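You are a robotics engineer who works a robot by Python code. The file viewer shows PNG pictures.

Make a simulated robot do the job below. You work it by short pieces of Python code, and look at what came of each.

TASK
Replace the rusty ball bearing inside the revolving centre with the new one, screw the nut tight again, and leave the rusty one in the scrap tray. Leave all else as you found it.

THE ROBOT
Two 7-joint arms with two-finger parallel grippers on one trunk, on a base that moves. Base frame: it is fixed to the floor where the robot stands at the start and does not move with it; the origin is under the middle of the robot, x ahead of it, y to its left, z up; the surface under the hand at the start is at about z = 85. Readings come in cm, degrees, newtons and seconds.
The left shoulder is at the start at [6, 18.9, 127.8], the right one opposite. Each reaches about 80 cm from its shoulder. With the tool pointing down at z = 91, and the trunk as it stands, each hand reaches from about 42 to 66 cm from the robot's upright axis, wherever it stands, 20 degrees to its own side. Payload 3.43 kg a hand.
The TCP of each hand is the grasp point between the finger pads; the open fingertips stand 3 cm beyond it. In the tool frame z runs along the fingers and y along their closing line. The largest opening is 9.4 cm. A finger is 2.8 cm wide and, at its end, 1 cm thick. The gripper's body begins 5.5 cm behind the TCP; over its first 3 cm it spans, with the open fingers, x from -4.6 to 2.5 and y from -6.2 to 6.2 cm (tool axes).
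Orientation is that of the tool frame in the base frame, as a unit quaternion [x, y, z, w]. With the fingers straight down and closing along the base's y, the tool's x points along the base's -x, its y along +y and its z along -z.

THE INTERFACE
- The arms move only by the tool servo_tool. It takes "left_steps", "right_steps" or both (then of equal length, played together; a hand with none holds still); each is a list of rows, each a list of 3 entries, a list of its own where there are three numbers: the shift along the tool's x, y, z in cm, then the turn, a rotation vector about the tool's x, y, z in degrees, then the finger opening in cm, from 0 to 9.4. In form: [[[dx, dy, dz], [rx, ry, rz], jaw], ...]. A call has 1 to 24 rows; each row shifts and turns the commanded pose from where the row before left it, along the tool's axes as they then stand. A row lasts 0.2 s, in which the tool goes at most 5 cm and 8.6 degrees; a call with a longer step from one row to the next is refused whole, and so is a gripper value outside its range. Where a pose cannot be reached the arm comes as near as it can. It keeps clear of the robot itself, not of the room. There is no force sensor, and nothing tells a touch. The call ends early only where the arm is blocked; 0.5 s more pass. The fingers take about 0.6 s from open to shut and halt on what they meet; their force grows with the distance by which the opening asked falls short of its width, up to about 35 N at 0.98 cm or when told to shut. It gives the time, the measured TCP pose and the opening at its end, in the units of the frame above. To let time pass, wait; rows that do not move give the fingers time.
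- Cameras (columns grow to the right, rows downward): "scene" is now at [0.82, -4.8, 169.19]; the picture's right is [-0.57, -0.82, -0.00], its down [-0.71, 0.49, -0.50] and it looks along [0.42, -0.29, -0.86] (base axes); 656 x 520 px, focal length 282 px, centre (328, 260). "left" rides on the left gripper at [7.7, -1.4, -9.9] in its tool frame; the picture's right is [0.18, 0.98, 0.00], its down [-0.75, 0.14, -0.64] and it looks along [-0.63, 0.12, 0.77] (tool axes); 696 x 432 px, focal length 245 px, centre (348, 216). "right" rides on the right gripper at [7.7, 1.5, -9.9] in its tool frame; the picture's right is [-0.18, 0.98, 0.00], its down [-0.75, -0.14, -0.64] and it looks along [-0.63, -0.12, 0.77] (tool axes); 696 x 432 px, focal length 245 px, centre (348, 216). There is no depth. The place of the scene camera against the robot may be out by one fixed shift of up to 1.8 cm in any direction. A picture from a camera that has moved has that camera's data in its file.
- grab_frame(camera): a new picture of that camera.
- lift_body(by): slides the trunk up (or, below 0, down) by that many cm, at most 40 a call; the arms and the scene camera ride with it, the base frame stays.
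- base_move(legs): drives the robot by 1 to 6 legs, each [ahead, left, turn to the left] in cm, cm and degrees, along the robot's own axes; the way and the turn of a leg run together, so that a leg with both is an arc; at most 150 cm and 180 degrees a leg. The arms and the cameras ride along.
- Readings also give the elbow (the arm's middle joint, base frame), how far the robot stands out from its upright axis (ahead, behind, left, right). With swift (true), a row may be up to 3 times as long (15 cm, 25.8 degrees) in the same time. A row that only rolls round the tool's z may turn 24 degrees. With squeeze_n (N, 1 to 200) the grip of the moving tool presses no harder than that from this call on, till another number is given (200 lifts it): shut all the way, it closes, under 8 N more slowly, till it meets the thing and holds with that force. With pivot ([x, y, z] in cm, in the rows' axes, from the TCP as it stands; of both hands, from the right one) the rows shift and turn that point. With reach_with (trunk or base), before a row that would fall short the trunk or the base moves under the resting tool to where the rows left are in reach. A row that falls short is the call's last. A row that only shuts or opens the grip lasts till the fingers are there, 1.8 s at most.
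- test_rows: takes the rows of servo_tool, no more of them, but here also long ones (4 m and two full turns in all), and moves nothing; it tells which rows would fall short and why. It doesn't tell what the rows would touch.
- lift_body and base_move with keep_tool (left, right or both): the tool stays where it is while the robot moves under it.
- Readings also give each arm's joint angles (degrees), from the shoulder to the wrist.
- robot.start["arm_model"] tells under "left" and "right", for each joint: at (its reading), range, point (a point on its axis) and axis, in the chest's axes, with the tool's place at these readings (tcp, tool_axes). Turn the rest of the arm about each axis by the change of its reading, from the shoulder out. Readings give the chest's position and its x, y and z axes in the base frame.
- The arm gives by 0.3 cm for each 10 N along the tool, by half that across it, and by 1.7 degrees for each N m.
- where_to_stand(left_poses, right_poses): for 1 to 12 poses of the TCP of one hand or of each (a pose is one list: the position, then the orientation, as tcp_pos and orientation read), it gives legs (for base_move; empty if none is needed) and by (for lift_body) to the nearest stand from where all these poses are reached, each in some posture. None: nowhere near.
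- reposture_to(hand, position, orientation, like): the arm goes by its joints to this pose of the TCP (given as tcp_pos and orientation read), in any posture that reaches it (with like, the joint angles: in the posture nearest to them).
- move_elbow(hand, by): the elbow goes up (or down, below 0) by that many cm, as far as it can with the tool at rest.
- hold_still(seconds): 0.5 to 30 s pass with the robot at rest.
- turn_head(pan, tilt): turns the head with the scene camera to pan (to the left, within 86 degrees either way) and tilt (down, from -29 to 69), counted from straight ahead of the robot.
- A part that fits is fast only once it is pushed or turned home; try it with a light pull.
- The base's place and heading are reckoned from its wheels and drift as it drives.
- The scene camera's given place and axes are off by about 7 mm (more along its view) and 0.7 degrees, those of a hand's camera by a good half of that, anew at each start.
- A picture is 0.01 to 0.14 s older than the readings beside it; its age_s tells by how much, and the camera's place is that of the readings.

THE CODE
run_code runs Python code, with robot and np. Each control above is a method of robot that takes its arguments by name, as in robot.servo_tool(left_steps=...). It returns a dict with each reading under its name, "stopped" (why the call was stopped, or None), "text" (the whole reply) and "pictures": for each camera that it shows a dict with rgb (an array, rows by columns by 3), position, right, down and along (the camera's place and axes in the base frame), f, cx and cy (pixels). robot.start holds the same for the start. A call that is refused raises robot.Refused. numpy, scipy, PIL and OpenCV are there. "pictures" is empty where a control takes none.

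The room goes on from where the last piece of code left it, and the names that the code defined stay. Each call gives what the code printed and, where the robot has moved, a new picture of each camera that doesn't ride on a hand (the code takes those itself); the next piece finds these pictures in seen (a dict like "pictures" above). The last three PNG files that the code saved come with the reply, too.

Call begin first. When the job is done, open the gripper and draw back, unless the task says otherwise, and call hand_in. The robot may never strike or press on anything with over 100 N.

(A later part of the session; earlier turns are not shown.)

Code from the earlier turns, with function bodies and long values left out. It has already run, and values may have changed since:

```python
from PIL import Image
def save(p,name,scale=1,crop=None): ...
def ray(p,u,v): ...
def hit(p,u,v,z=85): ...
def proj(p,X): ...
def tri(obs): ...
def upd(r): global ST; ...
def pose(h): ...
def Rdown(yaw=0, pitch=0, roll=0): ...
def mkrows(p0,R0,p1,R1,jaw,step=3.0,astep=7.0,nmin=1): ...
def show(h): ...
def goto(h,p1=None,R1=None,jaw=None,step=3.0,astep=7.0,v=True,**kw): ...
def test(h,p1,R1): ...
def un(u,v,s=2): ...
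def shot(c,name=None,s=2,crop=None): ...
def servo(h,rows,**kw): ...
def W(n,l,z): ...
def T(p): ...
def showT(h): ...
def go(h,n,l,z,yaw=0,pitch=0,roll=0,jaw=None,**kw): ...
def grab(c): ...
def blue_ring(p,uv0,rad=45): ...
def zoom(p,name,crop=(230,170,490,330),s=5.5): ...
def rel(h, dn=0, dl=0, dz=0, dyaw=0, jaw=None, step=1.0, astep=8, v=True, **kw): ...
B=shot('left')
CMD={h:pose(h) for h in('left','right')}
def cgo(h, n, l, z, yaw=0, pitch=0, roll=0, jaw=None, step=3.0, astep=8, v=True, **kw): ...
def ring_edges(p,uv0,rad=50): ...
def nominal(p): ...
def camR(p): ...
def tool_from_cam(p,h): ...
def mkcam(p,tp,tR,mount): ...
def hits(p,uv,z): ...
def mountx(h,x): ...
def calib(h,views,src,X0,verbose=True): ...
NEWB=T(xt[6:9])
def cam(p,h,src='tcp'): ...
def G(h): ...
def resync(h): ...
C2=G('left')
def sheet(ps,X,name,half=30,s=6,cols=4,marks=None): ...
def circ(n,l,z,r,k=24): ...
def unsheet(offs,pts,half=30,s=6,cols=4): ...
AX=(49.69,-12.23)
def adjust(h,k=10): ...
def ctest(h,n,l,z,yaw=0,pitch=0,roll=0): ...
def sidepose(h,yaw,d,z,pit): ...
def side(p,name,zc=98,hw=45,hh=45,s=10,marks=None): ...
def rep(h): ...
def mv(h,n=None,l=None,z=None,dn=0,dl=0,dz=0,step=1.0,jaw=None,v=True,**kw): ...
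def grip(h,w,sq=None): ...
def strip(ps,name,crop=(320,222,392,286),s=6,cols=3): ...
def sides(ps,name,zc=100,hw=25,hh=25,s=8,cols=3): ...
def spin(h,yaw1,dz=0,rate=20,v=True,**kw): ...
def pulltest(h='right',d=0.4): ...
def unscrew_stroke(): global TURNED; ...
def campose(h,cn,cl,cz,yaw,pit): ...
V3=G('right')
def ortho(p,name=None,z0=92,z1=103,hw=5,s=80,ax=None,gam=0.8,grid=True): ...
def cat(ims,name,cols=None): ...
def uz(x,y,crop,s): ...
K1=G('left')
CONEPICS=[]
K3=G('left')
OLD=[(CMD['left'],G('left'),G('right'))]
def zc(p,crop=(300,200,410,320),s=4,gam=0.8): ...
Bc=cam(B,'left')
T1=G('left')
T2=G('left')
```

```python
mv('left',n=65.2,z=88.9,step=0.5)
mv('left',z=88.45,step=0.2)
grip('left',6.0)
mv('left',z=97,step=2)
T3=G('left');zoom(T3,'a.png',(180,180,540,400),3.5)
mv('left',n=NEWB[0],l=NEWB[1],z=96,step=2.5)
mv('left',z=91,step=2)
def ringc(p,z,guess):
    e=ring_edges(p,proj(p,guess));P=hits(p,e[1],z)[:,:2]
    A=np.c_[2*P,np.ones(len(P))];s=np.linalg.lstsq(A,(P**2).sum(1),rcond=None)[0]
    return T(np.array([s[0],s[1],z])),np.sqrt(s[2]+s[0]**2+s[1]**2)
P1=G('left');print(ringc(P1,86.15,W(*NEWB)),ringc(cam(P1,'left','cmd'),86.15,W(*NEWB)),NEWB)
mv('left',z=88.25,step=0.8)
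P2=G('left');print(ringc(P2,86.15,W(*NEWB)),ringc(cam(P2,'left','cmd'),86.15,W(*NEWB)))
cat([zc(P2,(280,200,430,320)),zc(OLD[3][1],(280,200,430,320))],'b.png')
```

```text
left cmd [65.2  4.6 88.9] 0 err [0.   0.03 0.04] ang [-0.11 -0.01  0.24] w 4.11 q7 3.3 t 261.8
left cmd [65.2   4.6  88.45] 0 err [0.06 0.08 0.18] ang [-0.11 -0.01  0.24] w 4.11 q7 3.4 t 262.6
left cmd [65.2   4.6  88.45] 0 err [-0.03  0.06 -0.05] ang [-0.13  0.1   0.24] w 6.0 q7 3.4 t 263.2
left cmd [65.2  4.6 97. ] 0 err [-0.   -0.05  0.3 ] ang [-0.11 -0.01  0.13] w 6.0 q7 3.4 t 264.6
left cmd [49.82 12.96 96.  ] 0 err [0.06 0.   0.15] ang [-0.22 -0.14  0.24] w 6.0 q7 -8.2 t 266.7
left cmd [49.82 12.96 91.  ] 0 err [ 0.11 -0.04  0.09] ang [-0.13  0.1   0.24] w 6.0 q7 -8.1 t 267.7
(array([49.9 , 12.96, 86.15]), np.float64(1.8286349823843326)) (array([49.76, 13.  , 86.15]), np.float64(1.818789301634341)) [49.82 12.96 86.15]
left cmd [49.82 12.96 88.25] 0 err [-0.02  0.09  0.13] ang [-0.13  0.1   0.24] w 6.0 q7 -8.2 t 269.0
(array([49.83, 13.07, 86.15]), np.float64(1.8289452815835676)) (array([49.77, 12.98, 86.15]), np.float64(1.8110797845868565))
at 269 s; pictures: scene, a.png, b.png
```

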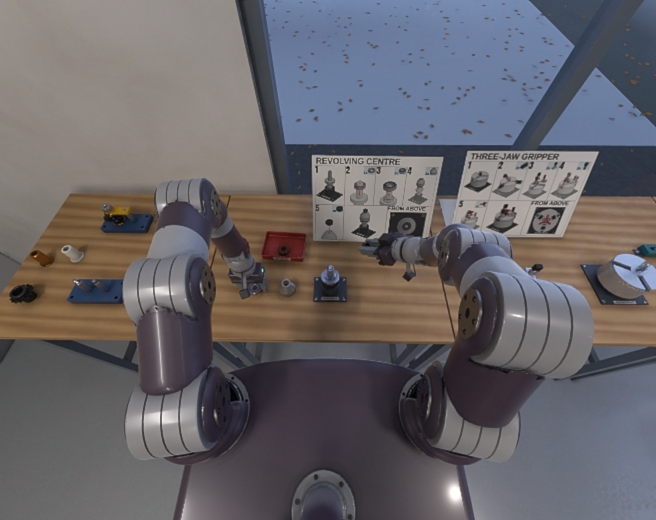

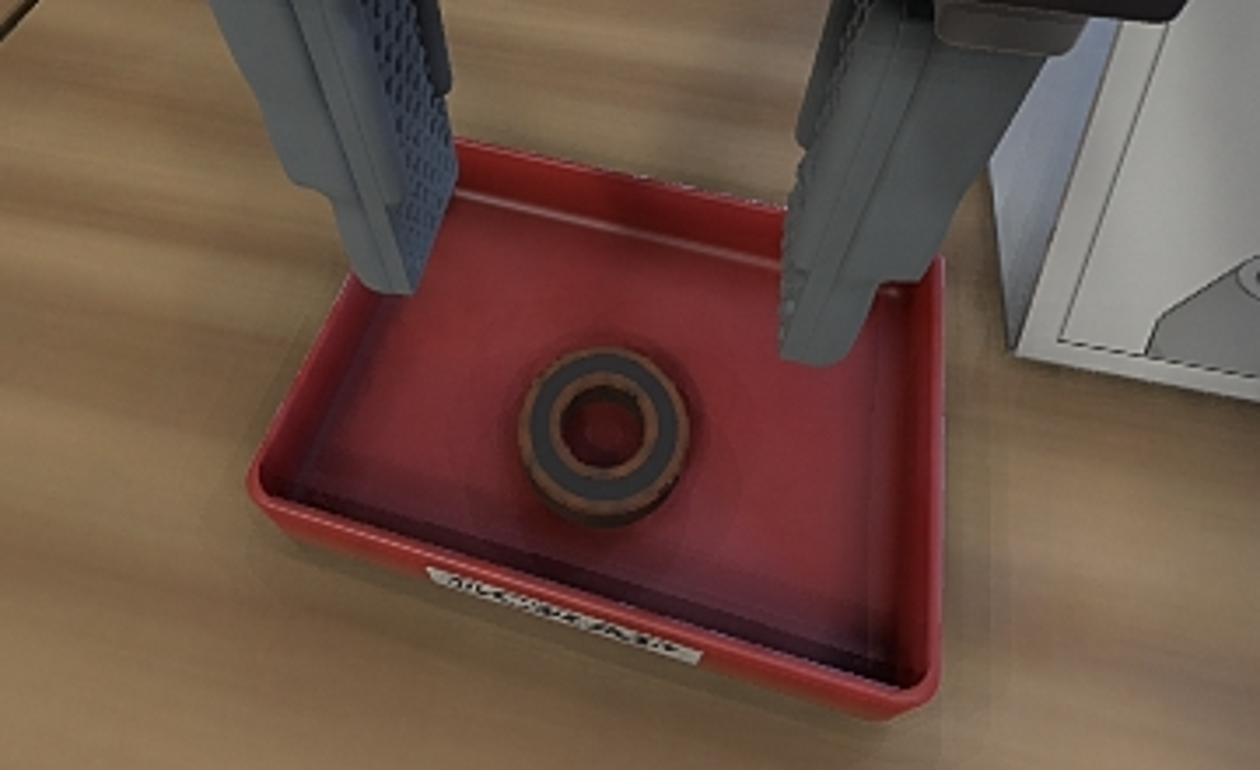

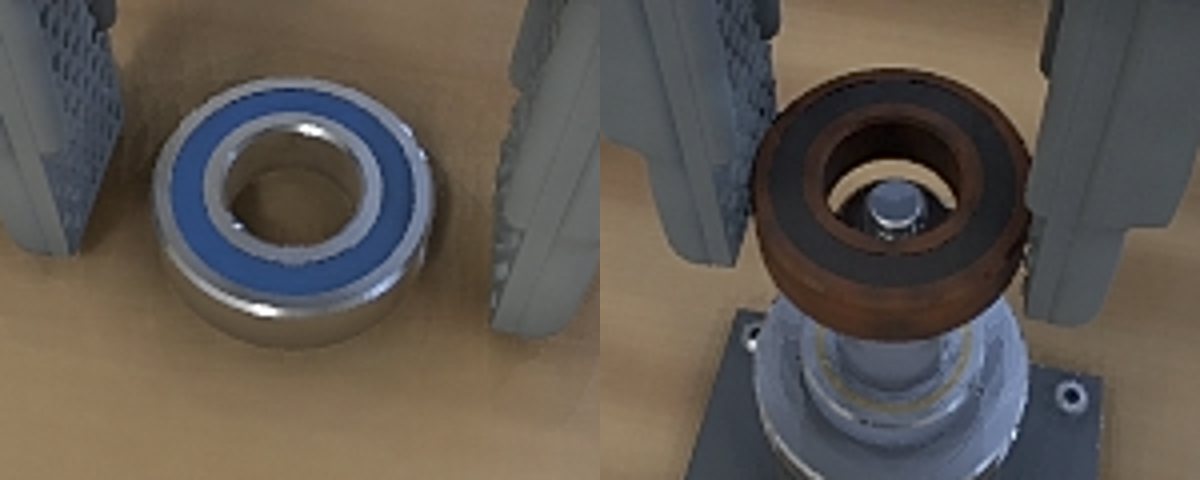

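```python
mv('left',z=88.15,dn=-0.02)
grip('left',0,25)
mv('left',z=106,step=2.5)
mv('left',n=AX[0],l=AX[1],step=2.5)
mv('left',z=104.5,step=0.8)
Q1=G('left');Q1r=G('right')
mv('left',z=103.0,step=0.5)
Q2=G('left');Q2r=G('right')
cat([zc(OLD[3][1],s=6),zc(Q2,s=6)],'a.png')
cat([ortho(p,z0=97,z1=103,hw=2.8,s=110) for p in (OLD[4][2],Q1r,OLD[3][2],Q2r)],'b.png',2)
```

```text
left cmd [49.8  12.96 88.15] 0 err [0.09 0.   0.09] ang [-0.13  0.1   0.24] w 6.0 q7 -8.2 t 269.4
left cmd [49.8  12.96 88.15] 0 err [0.08 0.   0.1 ] ang [-0.14  0.22  0.13] w 4.15 q7 -8.1 t 270.4
left cmd [ 49.8   12.96 106.  ] 0 err [-0.03  0.02  0.03] ang [-0.14  0.22  0.13] w 4.11 q7 -7.9 t 272.5
left cmd [ 49.69 -12.23 106.  ] 0 err [0.09 0.17 0.07] ang [-0.14  0.22  0.13] w 4.11 q7 27.0 t 275.7
left cmd [ 49.69 -12.23 104.5 ] 0 err [0.05 0.15 0.04] ang [-0.14  0.22  0.13] w 4.11 q7 27.1 t 276.5
left cmd [ 49.69 -12.23 103.  ] 0 err [0.03 0.11 0.1 ] ang [-0.14  0.22  0.13] w 4.11 q7 27.1 t 277.5
at 278 s; pictures: scene, a.png, b.png
```

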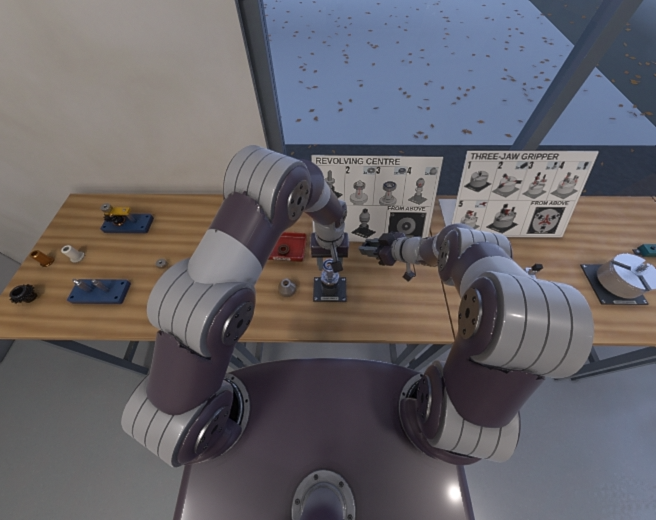

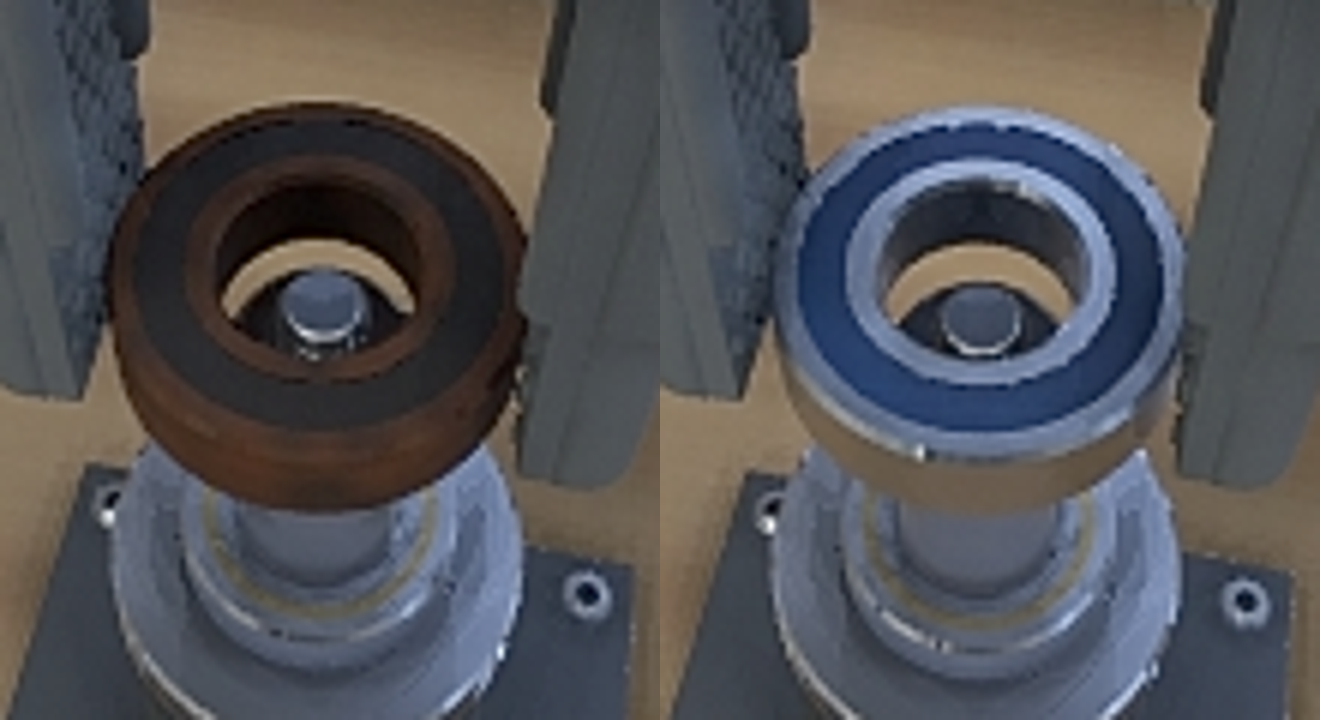

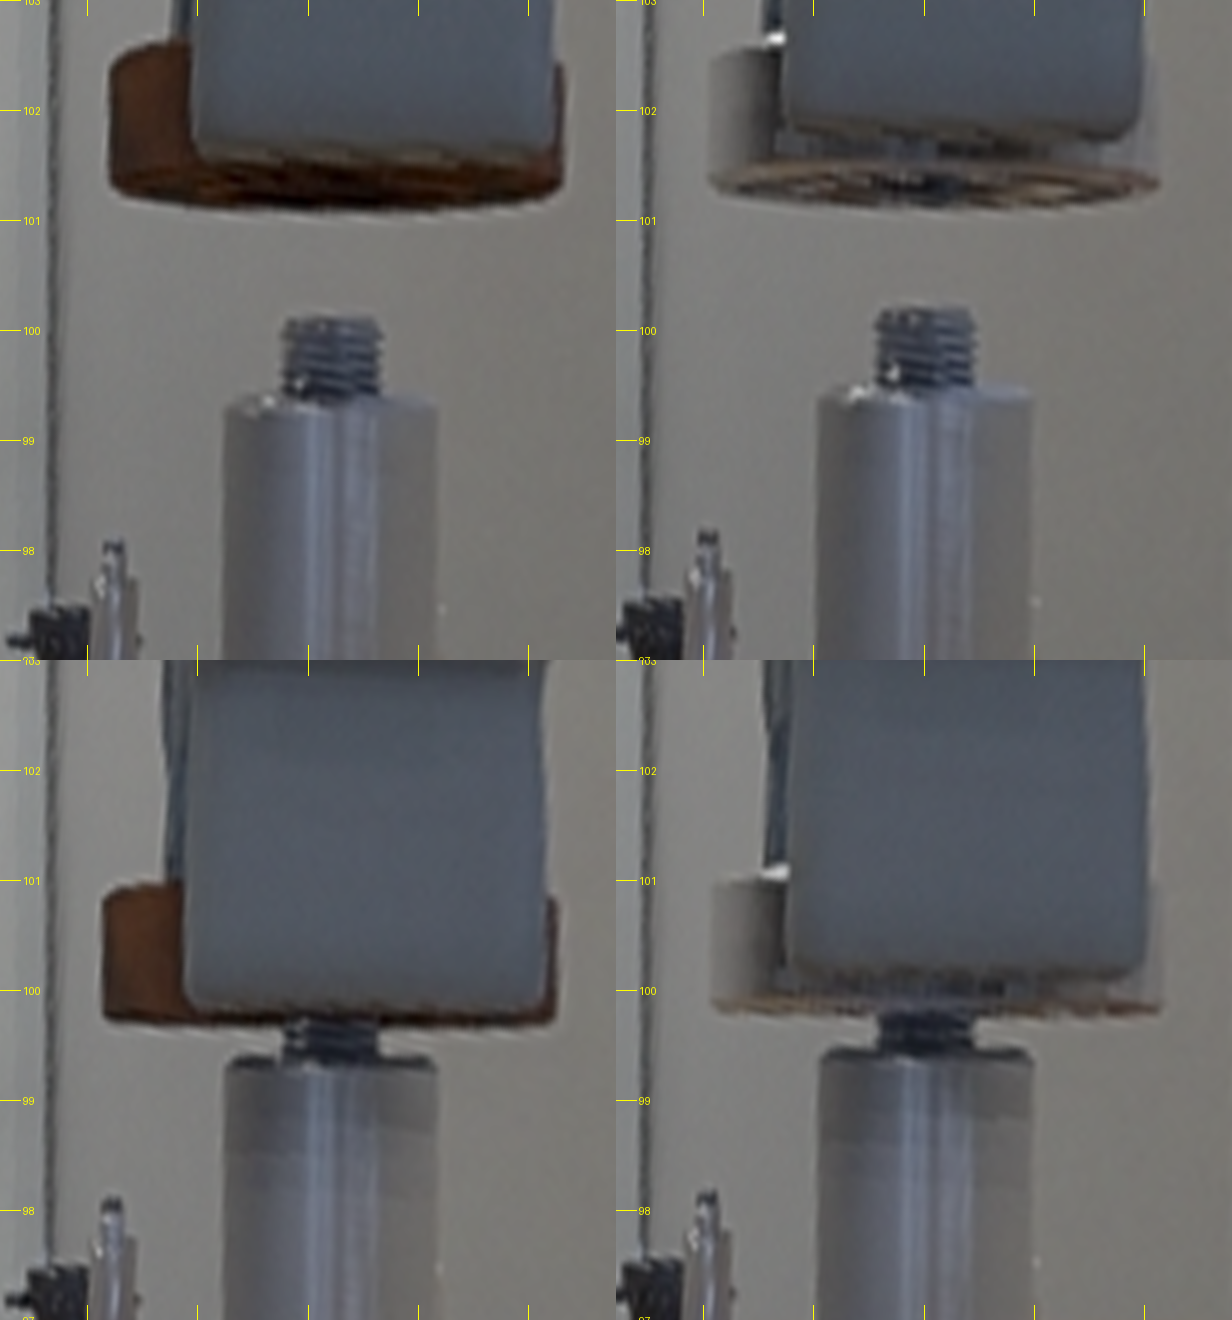

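```python
mv('left',dn=-0.10)
ps=[(G('left'),G('right'))]
for z in(102.6,102.2,101.7):
    mv('left',z=z,step=0.2);ps.append((G('left'),G('right')))
cat([zc(p[0],s=3.3) for p in ps],'a.png')
cat([ortho(p[1],z0=97,z1=102,hw=2.8,s=110) for p in ps],'b.png',2)
```

```text
left cmd [ 49.59 -12.23 103.  ] 0 err [ 0.03 -0.01  0.06] ang [-0.13  0.1   0.24] w 4.11 q7 27.1 t 278.0
left cmd [ 49.59 -12.23 102.6 ] 0 err [-0.02  0.1   0.12] ang [-0.14  0.22  0.24] w 4.11 q7 27.3 t 279.0
left cmd [ 49.59 -12.23 102.2 ] 0 err [0.04 0.03 0.06] ang [-0.14  0.22  0.13] w 4.11 q7 27.2 t 279.7
left cmd [ 49.59 -12.23 101.7 ] 0 err [0.1  0.11 0.12] ang [-0.14  0.22  0.13] w 4.11 q7 27.2 t 280.6
at 281 s; pictures: scene, a.png, b.png
```

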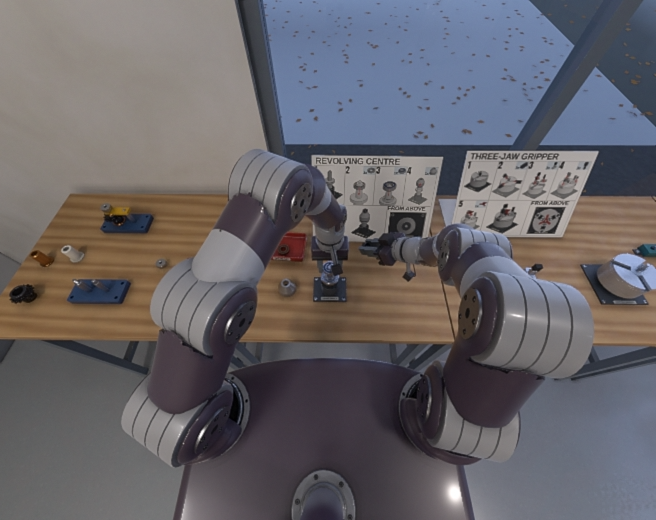

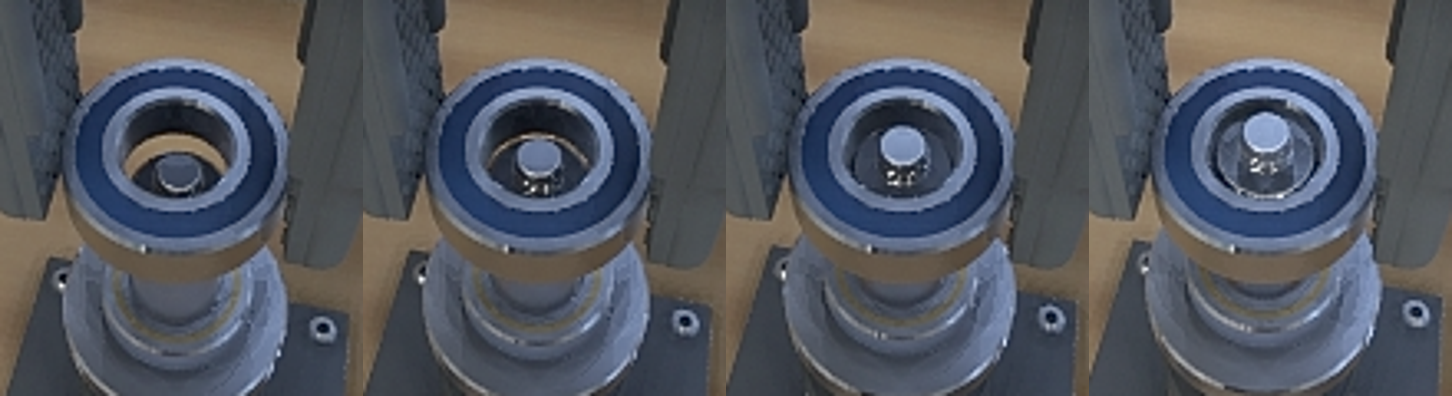

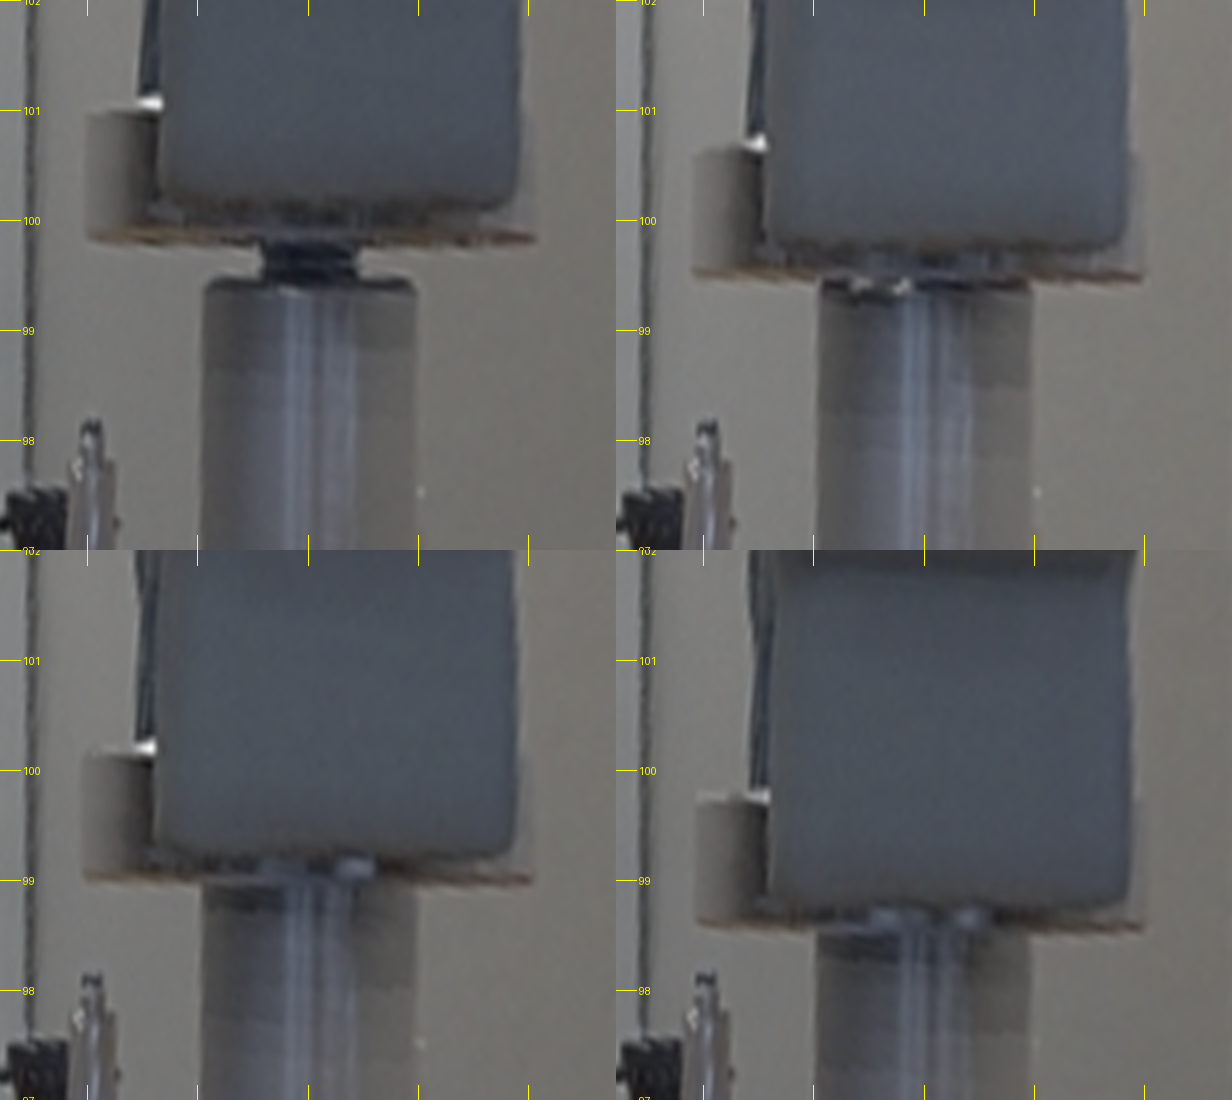

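```python
mv('left',dn=0.04,z=100,step=0.3)
mv('left',z=98.9,step=0.3)
mv('left',z=98.35,step=0.15)
mv('left',z=98.55,step=0.2)
grip('left',6.2)
K4=G('left')
mv('left',z=106,step=1.5)
K5=G('left');V6=G('right')
cat([ortho(p,z0=92,z1=101,hw=3.2,s=100) for p in (CONEPICS[-1][2],V6)],'b.png')
cat([zc(K3,s=6),zc(K4,s=6)],'a.png')
```

```text
left cmd [ 49.63 -12.23 100.  ] 0 err [-0.01  0.01  0.11] ang [-0.14  0.22  0.13] w 4.11 q7 27.1 t 282.3
left cmd [ 49.63 -12.23  98.9 ] 0 err [-0.05  0.07  0.17] ang [-0.14  0.22  0.13] w 4.11 q7 27.1 t 283.4
left cmd [ 49.63 -12.23  98.35] 0 err [0.06 0.07 0.4 ] ang [-0.14  0.22  0.13] w 4.11 q7 27.0 t 284.3
left cmd [ 49.63 -12.23  98.55] 0 err [0.06 0.07 0.2 ] ang [-0.14  0.22  0.13] w 4.11 q7 27.0 t 284.9
left cmd [ 49.63 -12.23  98.55] 0 err [0.09 0.09 0.07] ang [-0.15  0.33  0.24] w 6.24 q7 27.1 t 285.5
left cmd [ 49.63 -12.23 106.  ] 0 err [ 0.16 -0.1   0.29] ang [-0.14  0.22  0.13] w 6.24 q7 27.2 t 286.9
at 287 s; pictures: scene, b.png, a.png
```

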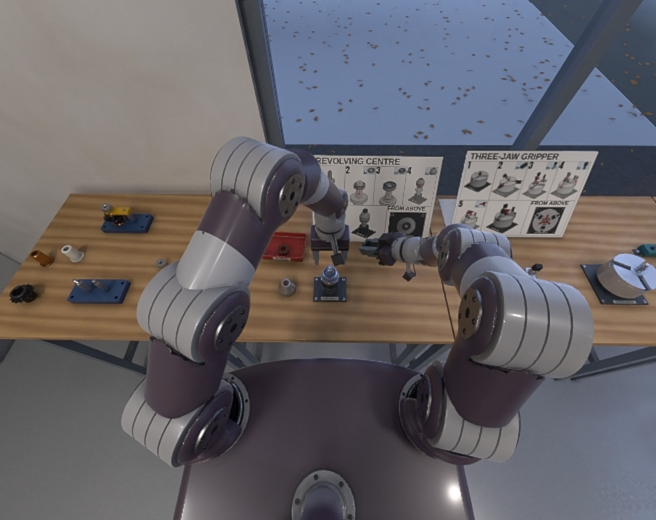

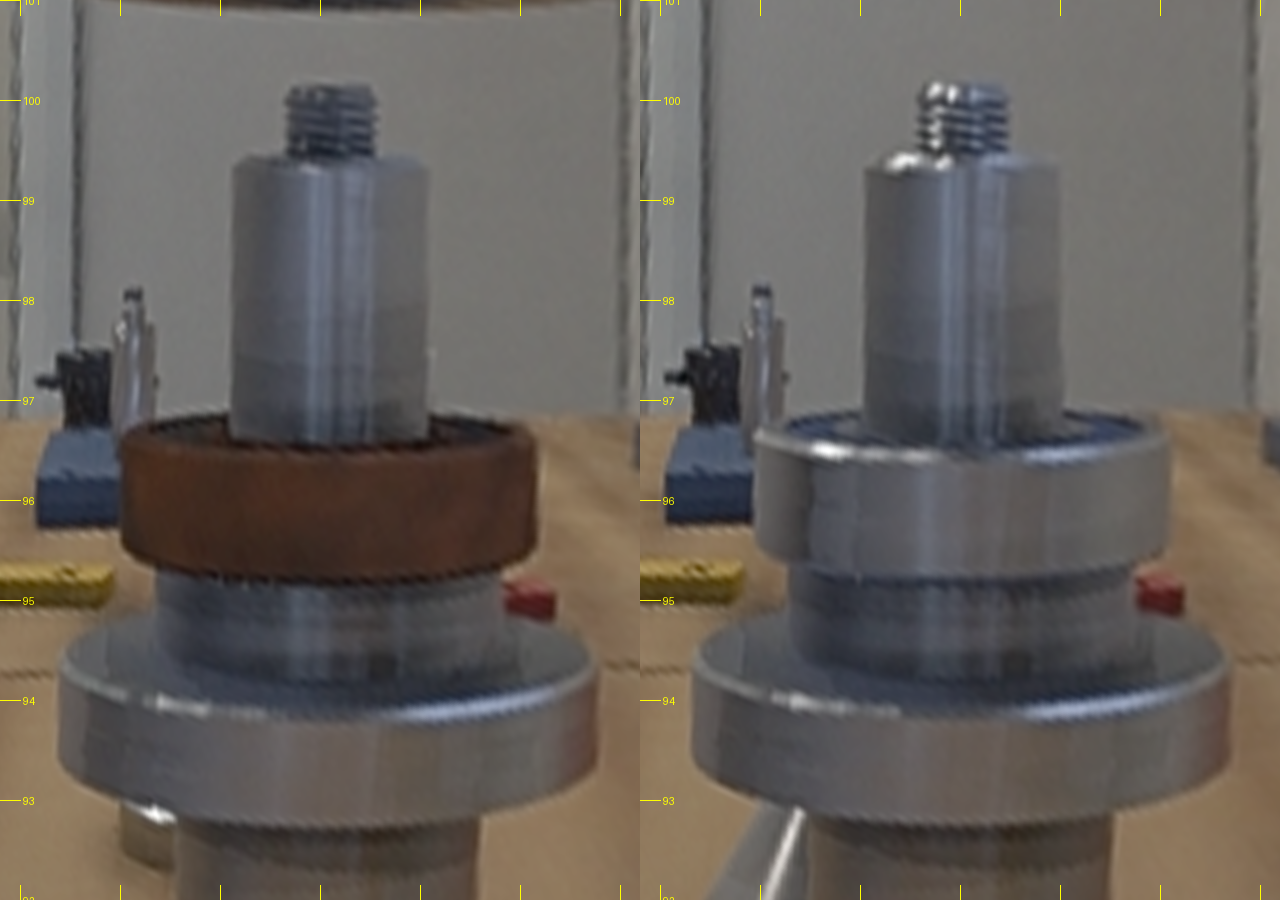

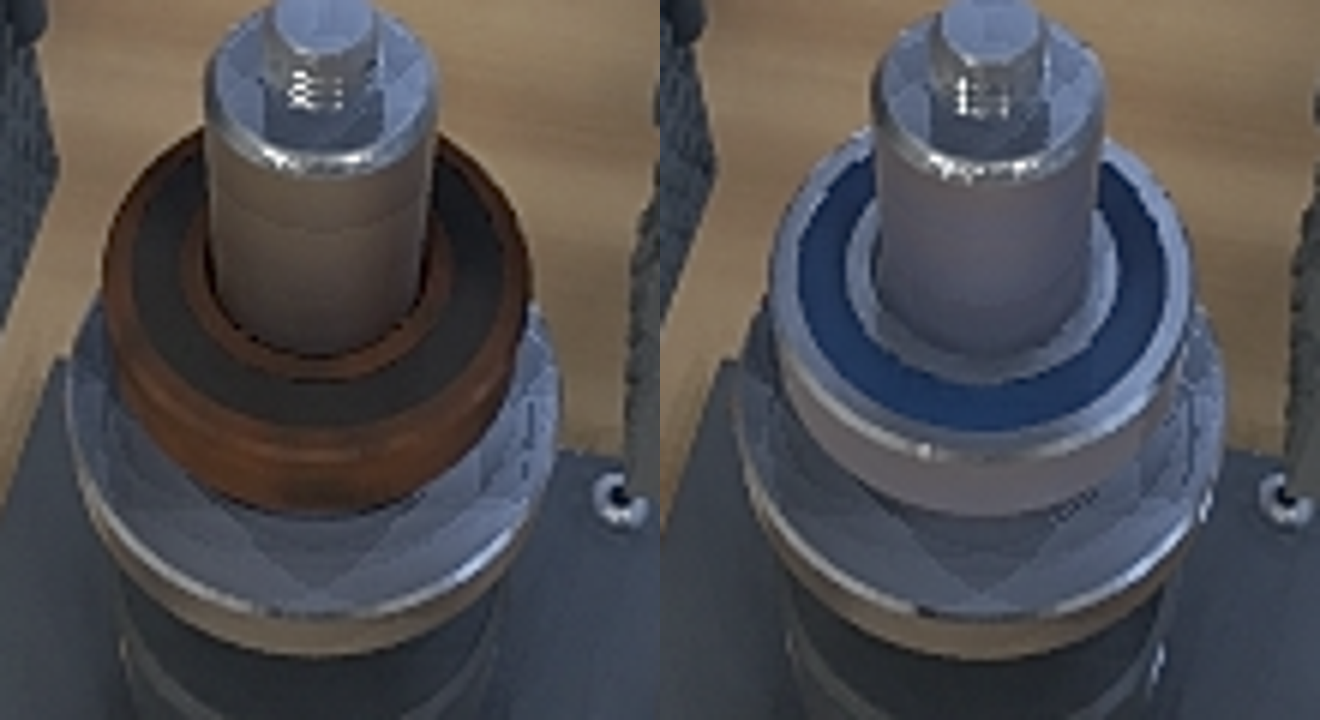

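```python
mv('left',n=49.67,l=2.0,step=2.5,jaw=8.0)
mv('left',z=93,step=2.5)
mv('left',z=88.2,step=1)
K6=G('left')
grip('left',0,30)
mv('left',z=106,step=2.5)
mv('left',n=49.63,l=AX[1],step=2.5)
mv('left',z=104.35,step=0.6)
K7=G('left');V7=G('right')
mv('left',z=102.35,step=0.5)
K8=G('left');V8=G('right')
cat([zc(p,(280,170,430,340),4.5) for p in (CONEPICS[2][1],K8)],'a.png')
cat([ortho(p,z0=96,z1=103,hw=3.3,s=90) for p in (CONEPICS[3][2],V7,CONEPICS[2][2],V8)],'b.png',2)
```

```text
left cmd [ 49.67   2.   106.  ] 0 err [ 0.03  0.11 -0.05] ang [-0.09 -0.24  0.01] w 8.0 q7 8.5 t 289.0
left cmd [49.67  2.   93.  ] 0 err [ 0.27 -0.12  0.01] ang [ 0.01 -0.11  0.01] w 8.0 q7 8.6 t 290.7
left cmd [49.67  2.   88.2 ] 0 err [ 0.01 -0.05  0.09] ang [-0.09 -0.24  0.01] w 8.0 q7 8.5 t 292.1
left cmd [49.67  2.   88.2 ] 0 err [-0.02 -0.08  0.13] ang [-0.01  0.11  0.24] w 5.7 q7 8.6 t 293.2
left cmd [ 49.67   2.   106.  ] 0 err [-0.14  0.12  0.05] ang [-0.01  0.11  0.13] w 5.64 q7 8.5 t 295.3
left cmd [ 49.63 -12.23 106.  ] 0 err [ 0.02  0.16 -0.09] ang [-0.01  0.11  0.24] w 5.64 q7 27.5 t 297.6
left cmd [ 49.63 -12.23 104.35] 0 err [0.09 0.06 0.04] ang [-0.01  0.11  0.13] w 5.64 q7 27.5 t 298.5
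left cmd [ 49.63 -12.23 102.35] 0 err [ 0.03  0.07 -0.06] ang [-0.01  0.11  0.24] w 5.64 q7 27.5 t 299.7
at 300 s; pictures: scene, a.png, b.png
```

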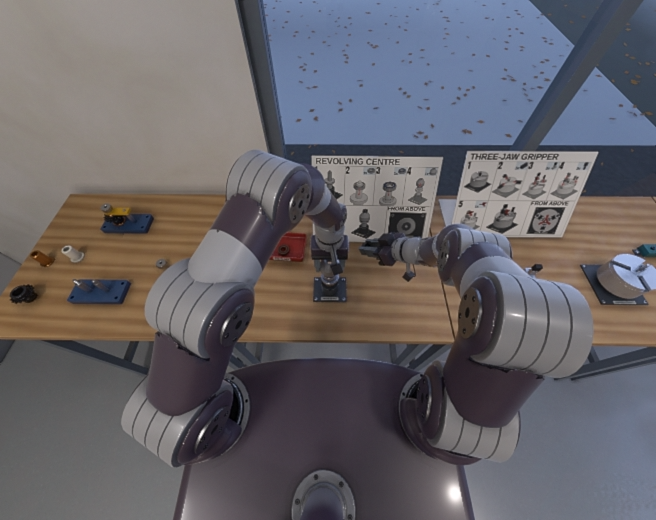

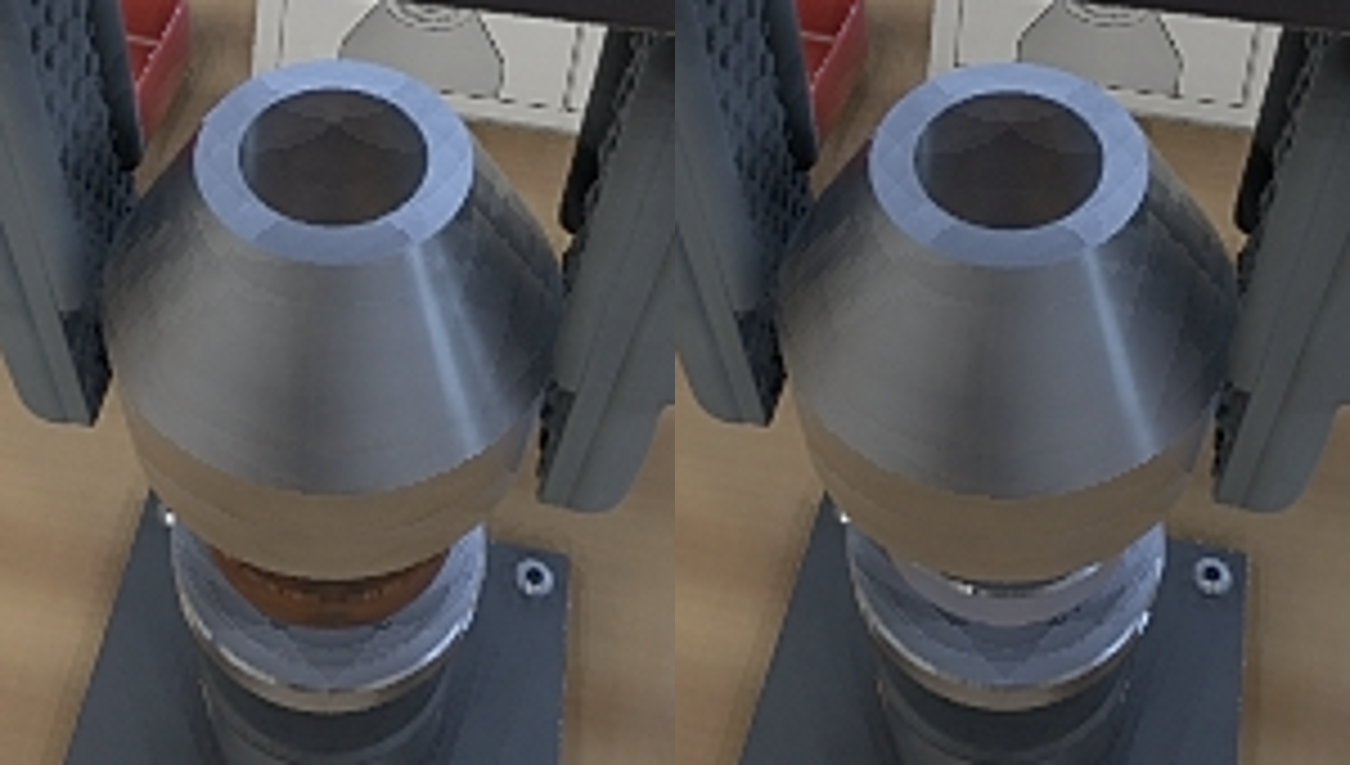

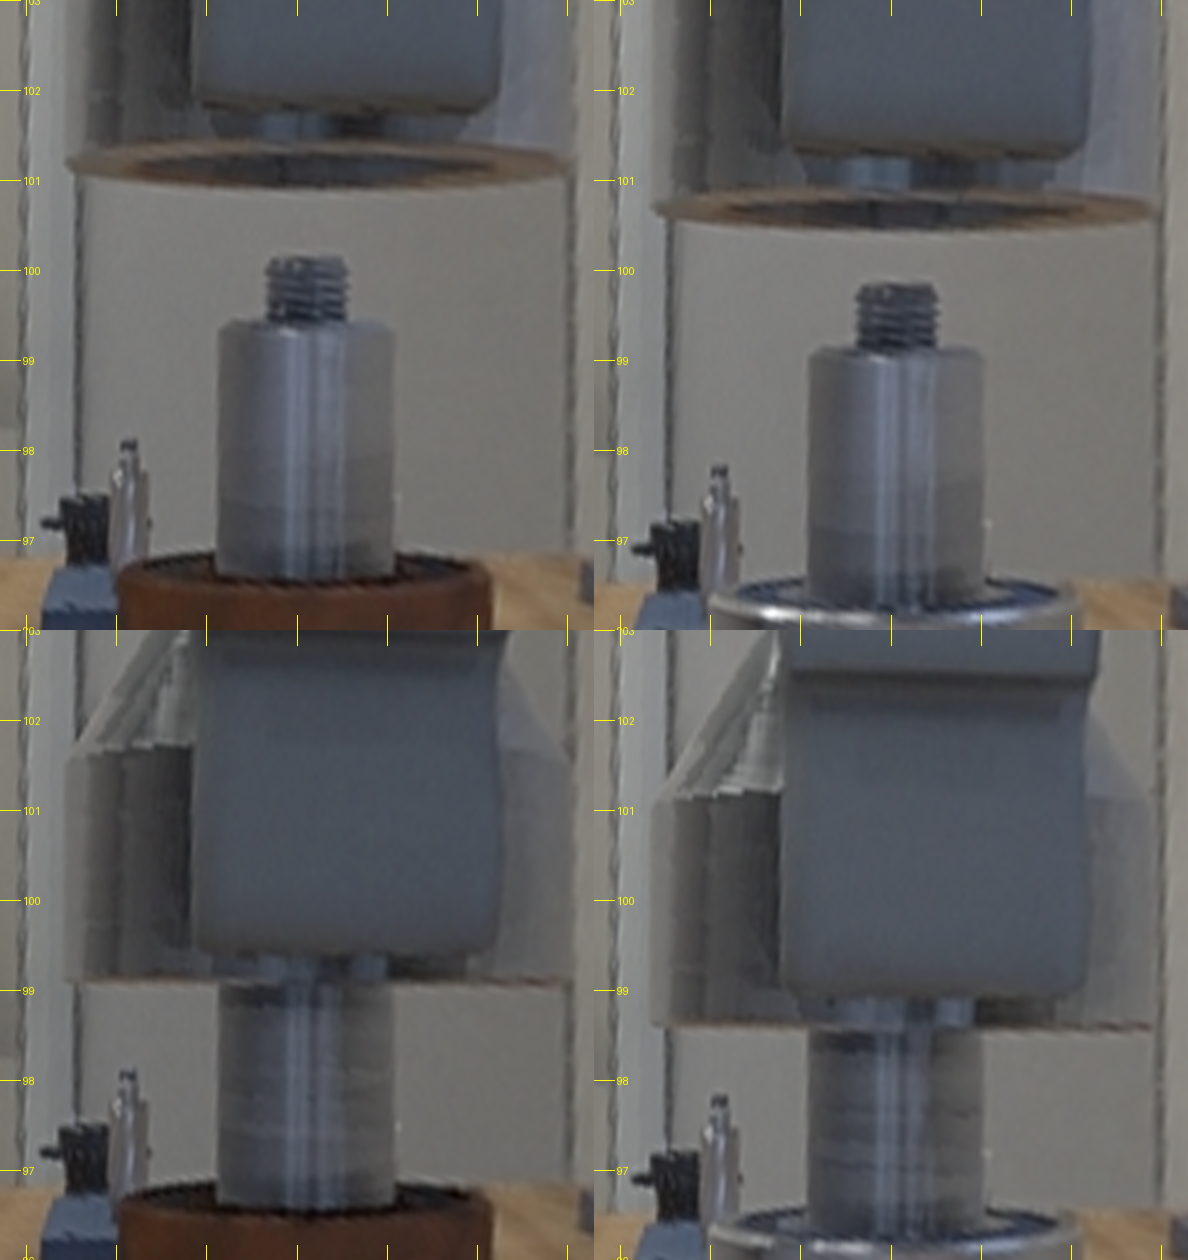

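```python
mv('left',dn=-0.04,dl=-0.05,z=101.3,step=0.3)
ps=[]
for z in(100.7,100.2,99.7,99.2,98.6):
    mv('left',z=z,step=0.2);ps.append((G('left'),G('right')))
    if pose('left')[0][2]-z>0.4:break
cat([ortho(p[1],z0=92,z1=101,hw=3.2,s=45) for p in ps],'b.png')
zoom(ps[-1][0],'a.png',(280,170,430,340),5)
```

```text
left cmd [ 49.59 -12.28 101.3 ] 0 err [0.18 0.08 0.12] ang [0.1  0.13 0.24] w 5.64 q7 27.7 t 301.0
left cmd [ 49.59 -12.28 100.7 ] 0 err [0.1  0.03 0.  ] ang [-0.01  0.11  0.24] w 5.64 q7 27.6 t 301.8
left cmd [ 49.59 -12.28 100.2 ] 0 err [ 0.05 -0.02  0.04] ang [-0.01  0.11  0.13] w 5.64 q7 27.6 t 302.7
left cmd [ 49.59 -12.28  99.7 ] 0 err [-0.04  0.15  0.05] ang [-0.01  0.11  0.24] w 5.64 q7 27.6 t 303.6
left cmd [ 49.59 -12.28  99.2 ] 0 err [ 0.12 -0.01  0.05] ang [-0.01  0.11  0.13] w 5.64 q7 27.6 t 304.7
left cmd [ 49.59 -12.28  98.6 ] 0 err [0.03 0.07 0.06] ang [-0.01  0.11  0.24] w 5.64 q7 27.6 t 305.7
at 306 s; pictures: scene, b.png, a.png
```

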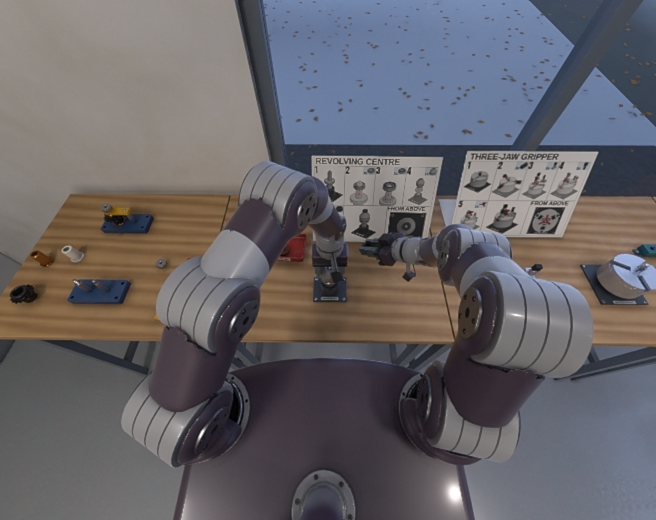

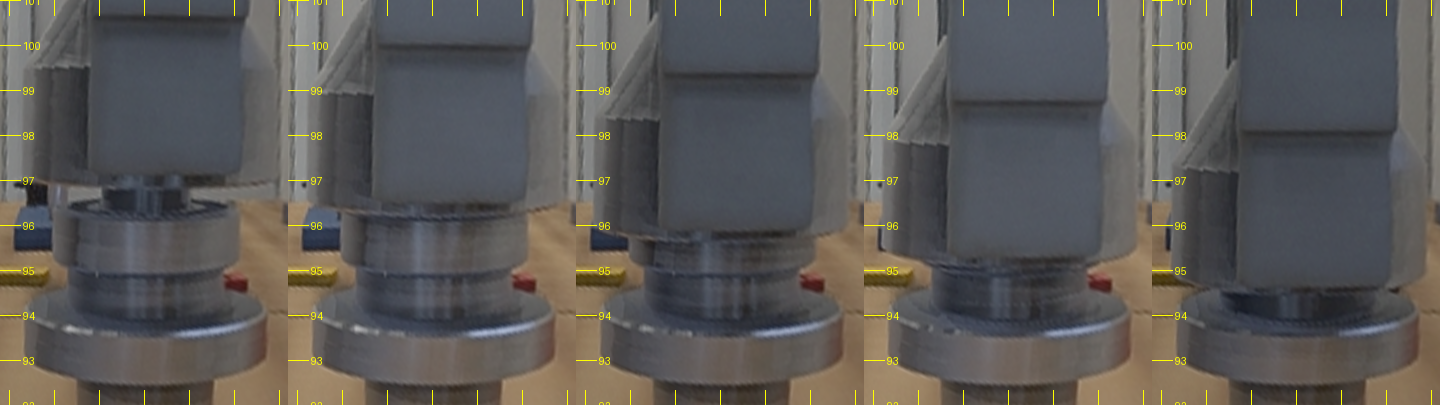

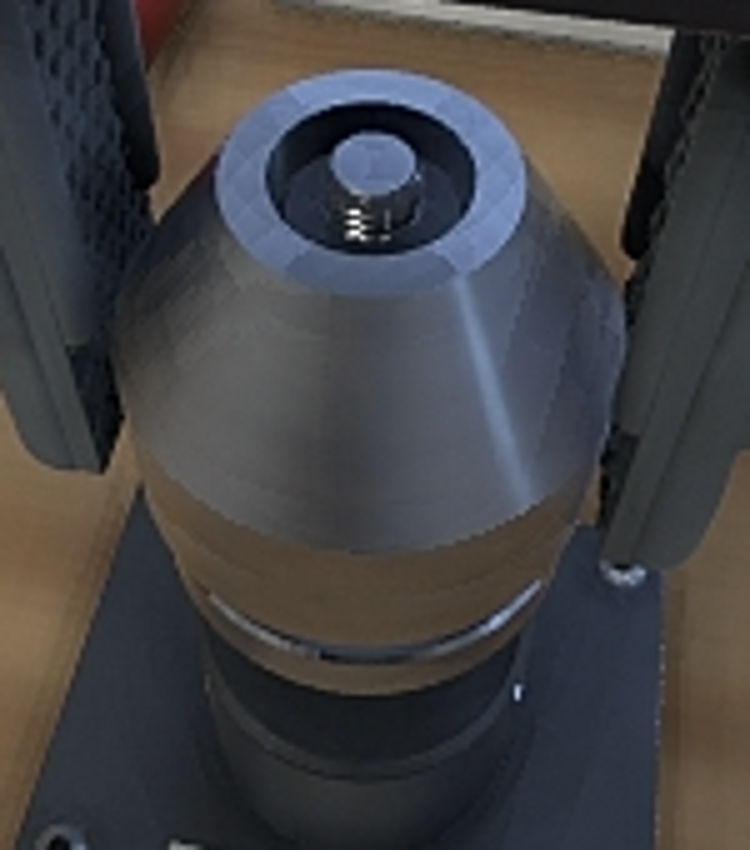

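```python
mv('left',z=98.1,step=0.2)
mv('left',z=97.8,step=0.15)
mv('left',z=98.0,step=0.2)
grip('left',8.0)
K9=G('left')
mv('left',z=106,step=1.5)
V9=G('right')
cat([ortho(p,z0=92,z1=101,hw=3.2,s=100) for p in (V3,V9)],'b.png')
cat([zc(p,(280,170,430,340),4.5) for p in (K1,K9)],'a.png')
```

```text
left cmd [ 49.59 -12.28  98.1 ] 0 err [0.03 0.15 0.04] ang [-0.01  0.11  0.13] w 5.64 q7 27.6 t 306.6
left cmd [ 49.59 -12.28  97.8 ] 0 err [0.03 0.15 0.34] ang [0.   0.   0.24] w 5.64 q7 27.6 t 307.1
left cmd [ 49.59 -12.28  98.  ] 0 err [-0.02  0.15  0.14] ang [-0.01  0.11  0.24] w 5.64 q7 27.6 t 307.9
left cmd [ 49.59 -12.28  98.  ] 0 err [ 0.07 -0.02 -0.05] ang [-0.01  0.11  0.24] w 7.96 q7 27.6 t 308.5
left cmd [ 49.59 -12.28 106.  ] 0 err [ 0.1   0.01 -0.13] ang [-0.01  0.11  0.24] w 7.96 q7 27.7 t 310.2
at 310 s; pictures: scene, b.png, a.png
```

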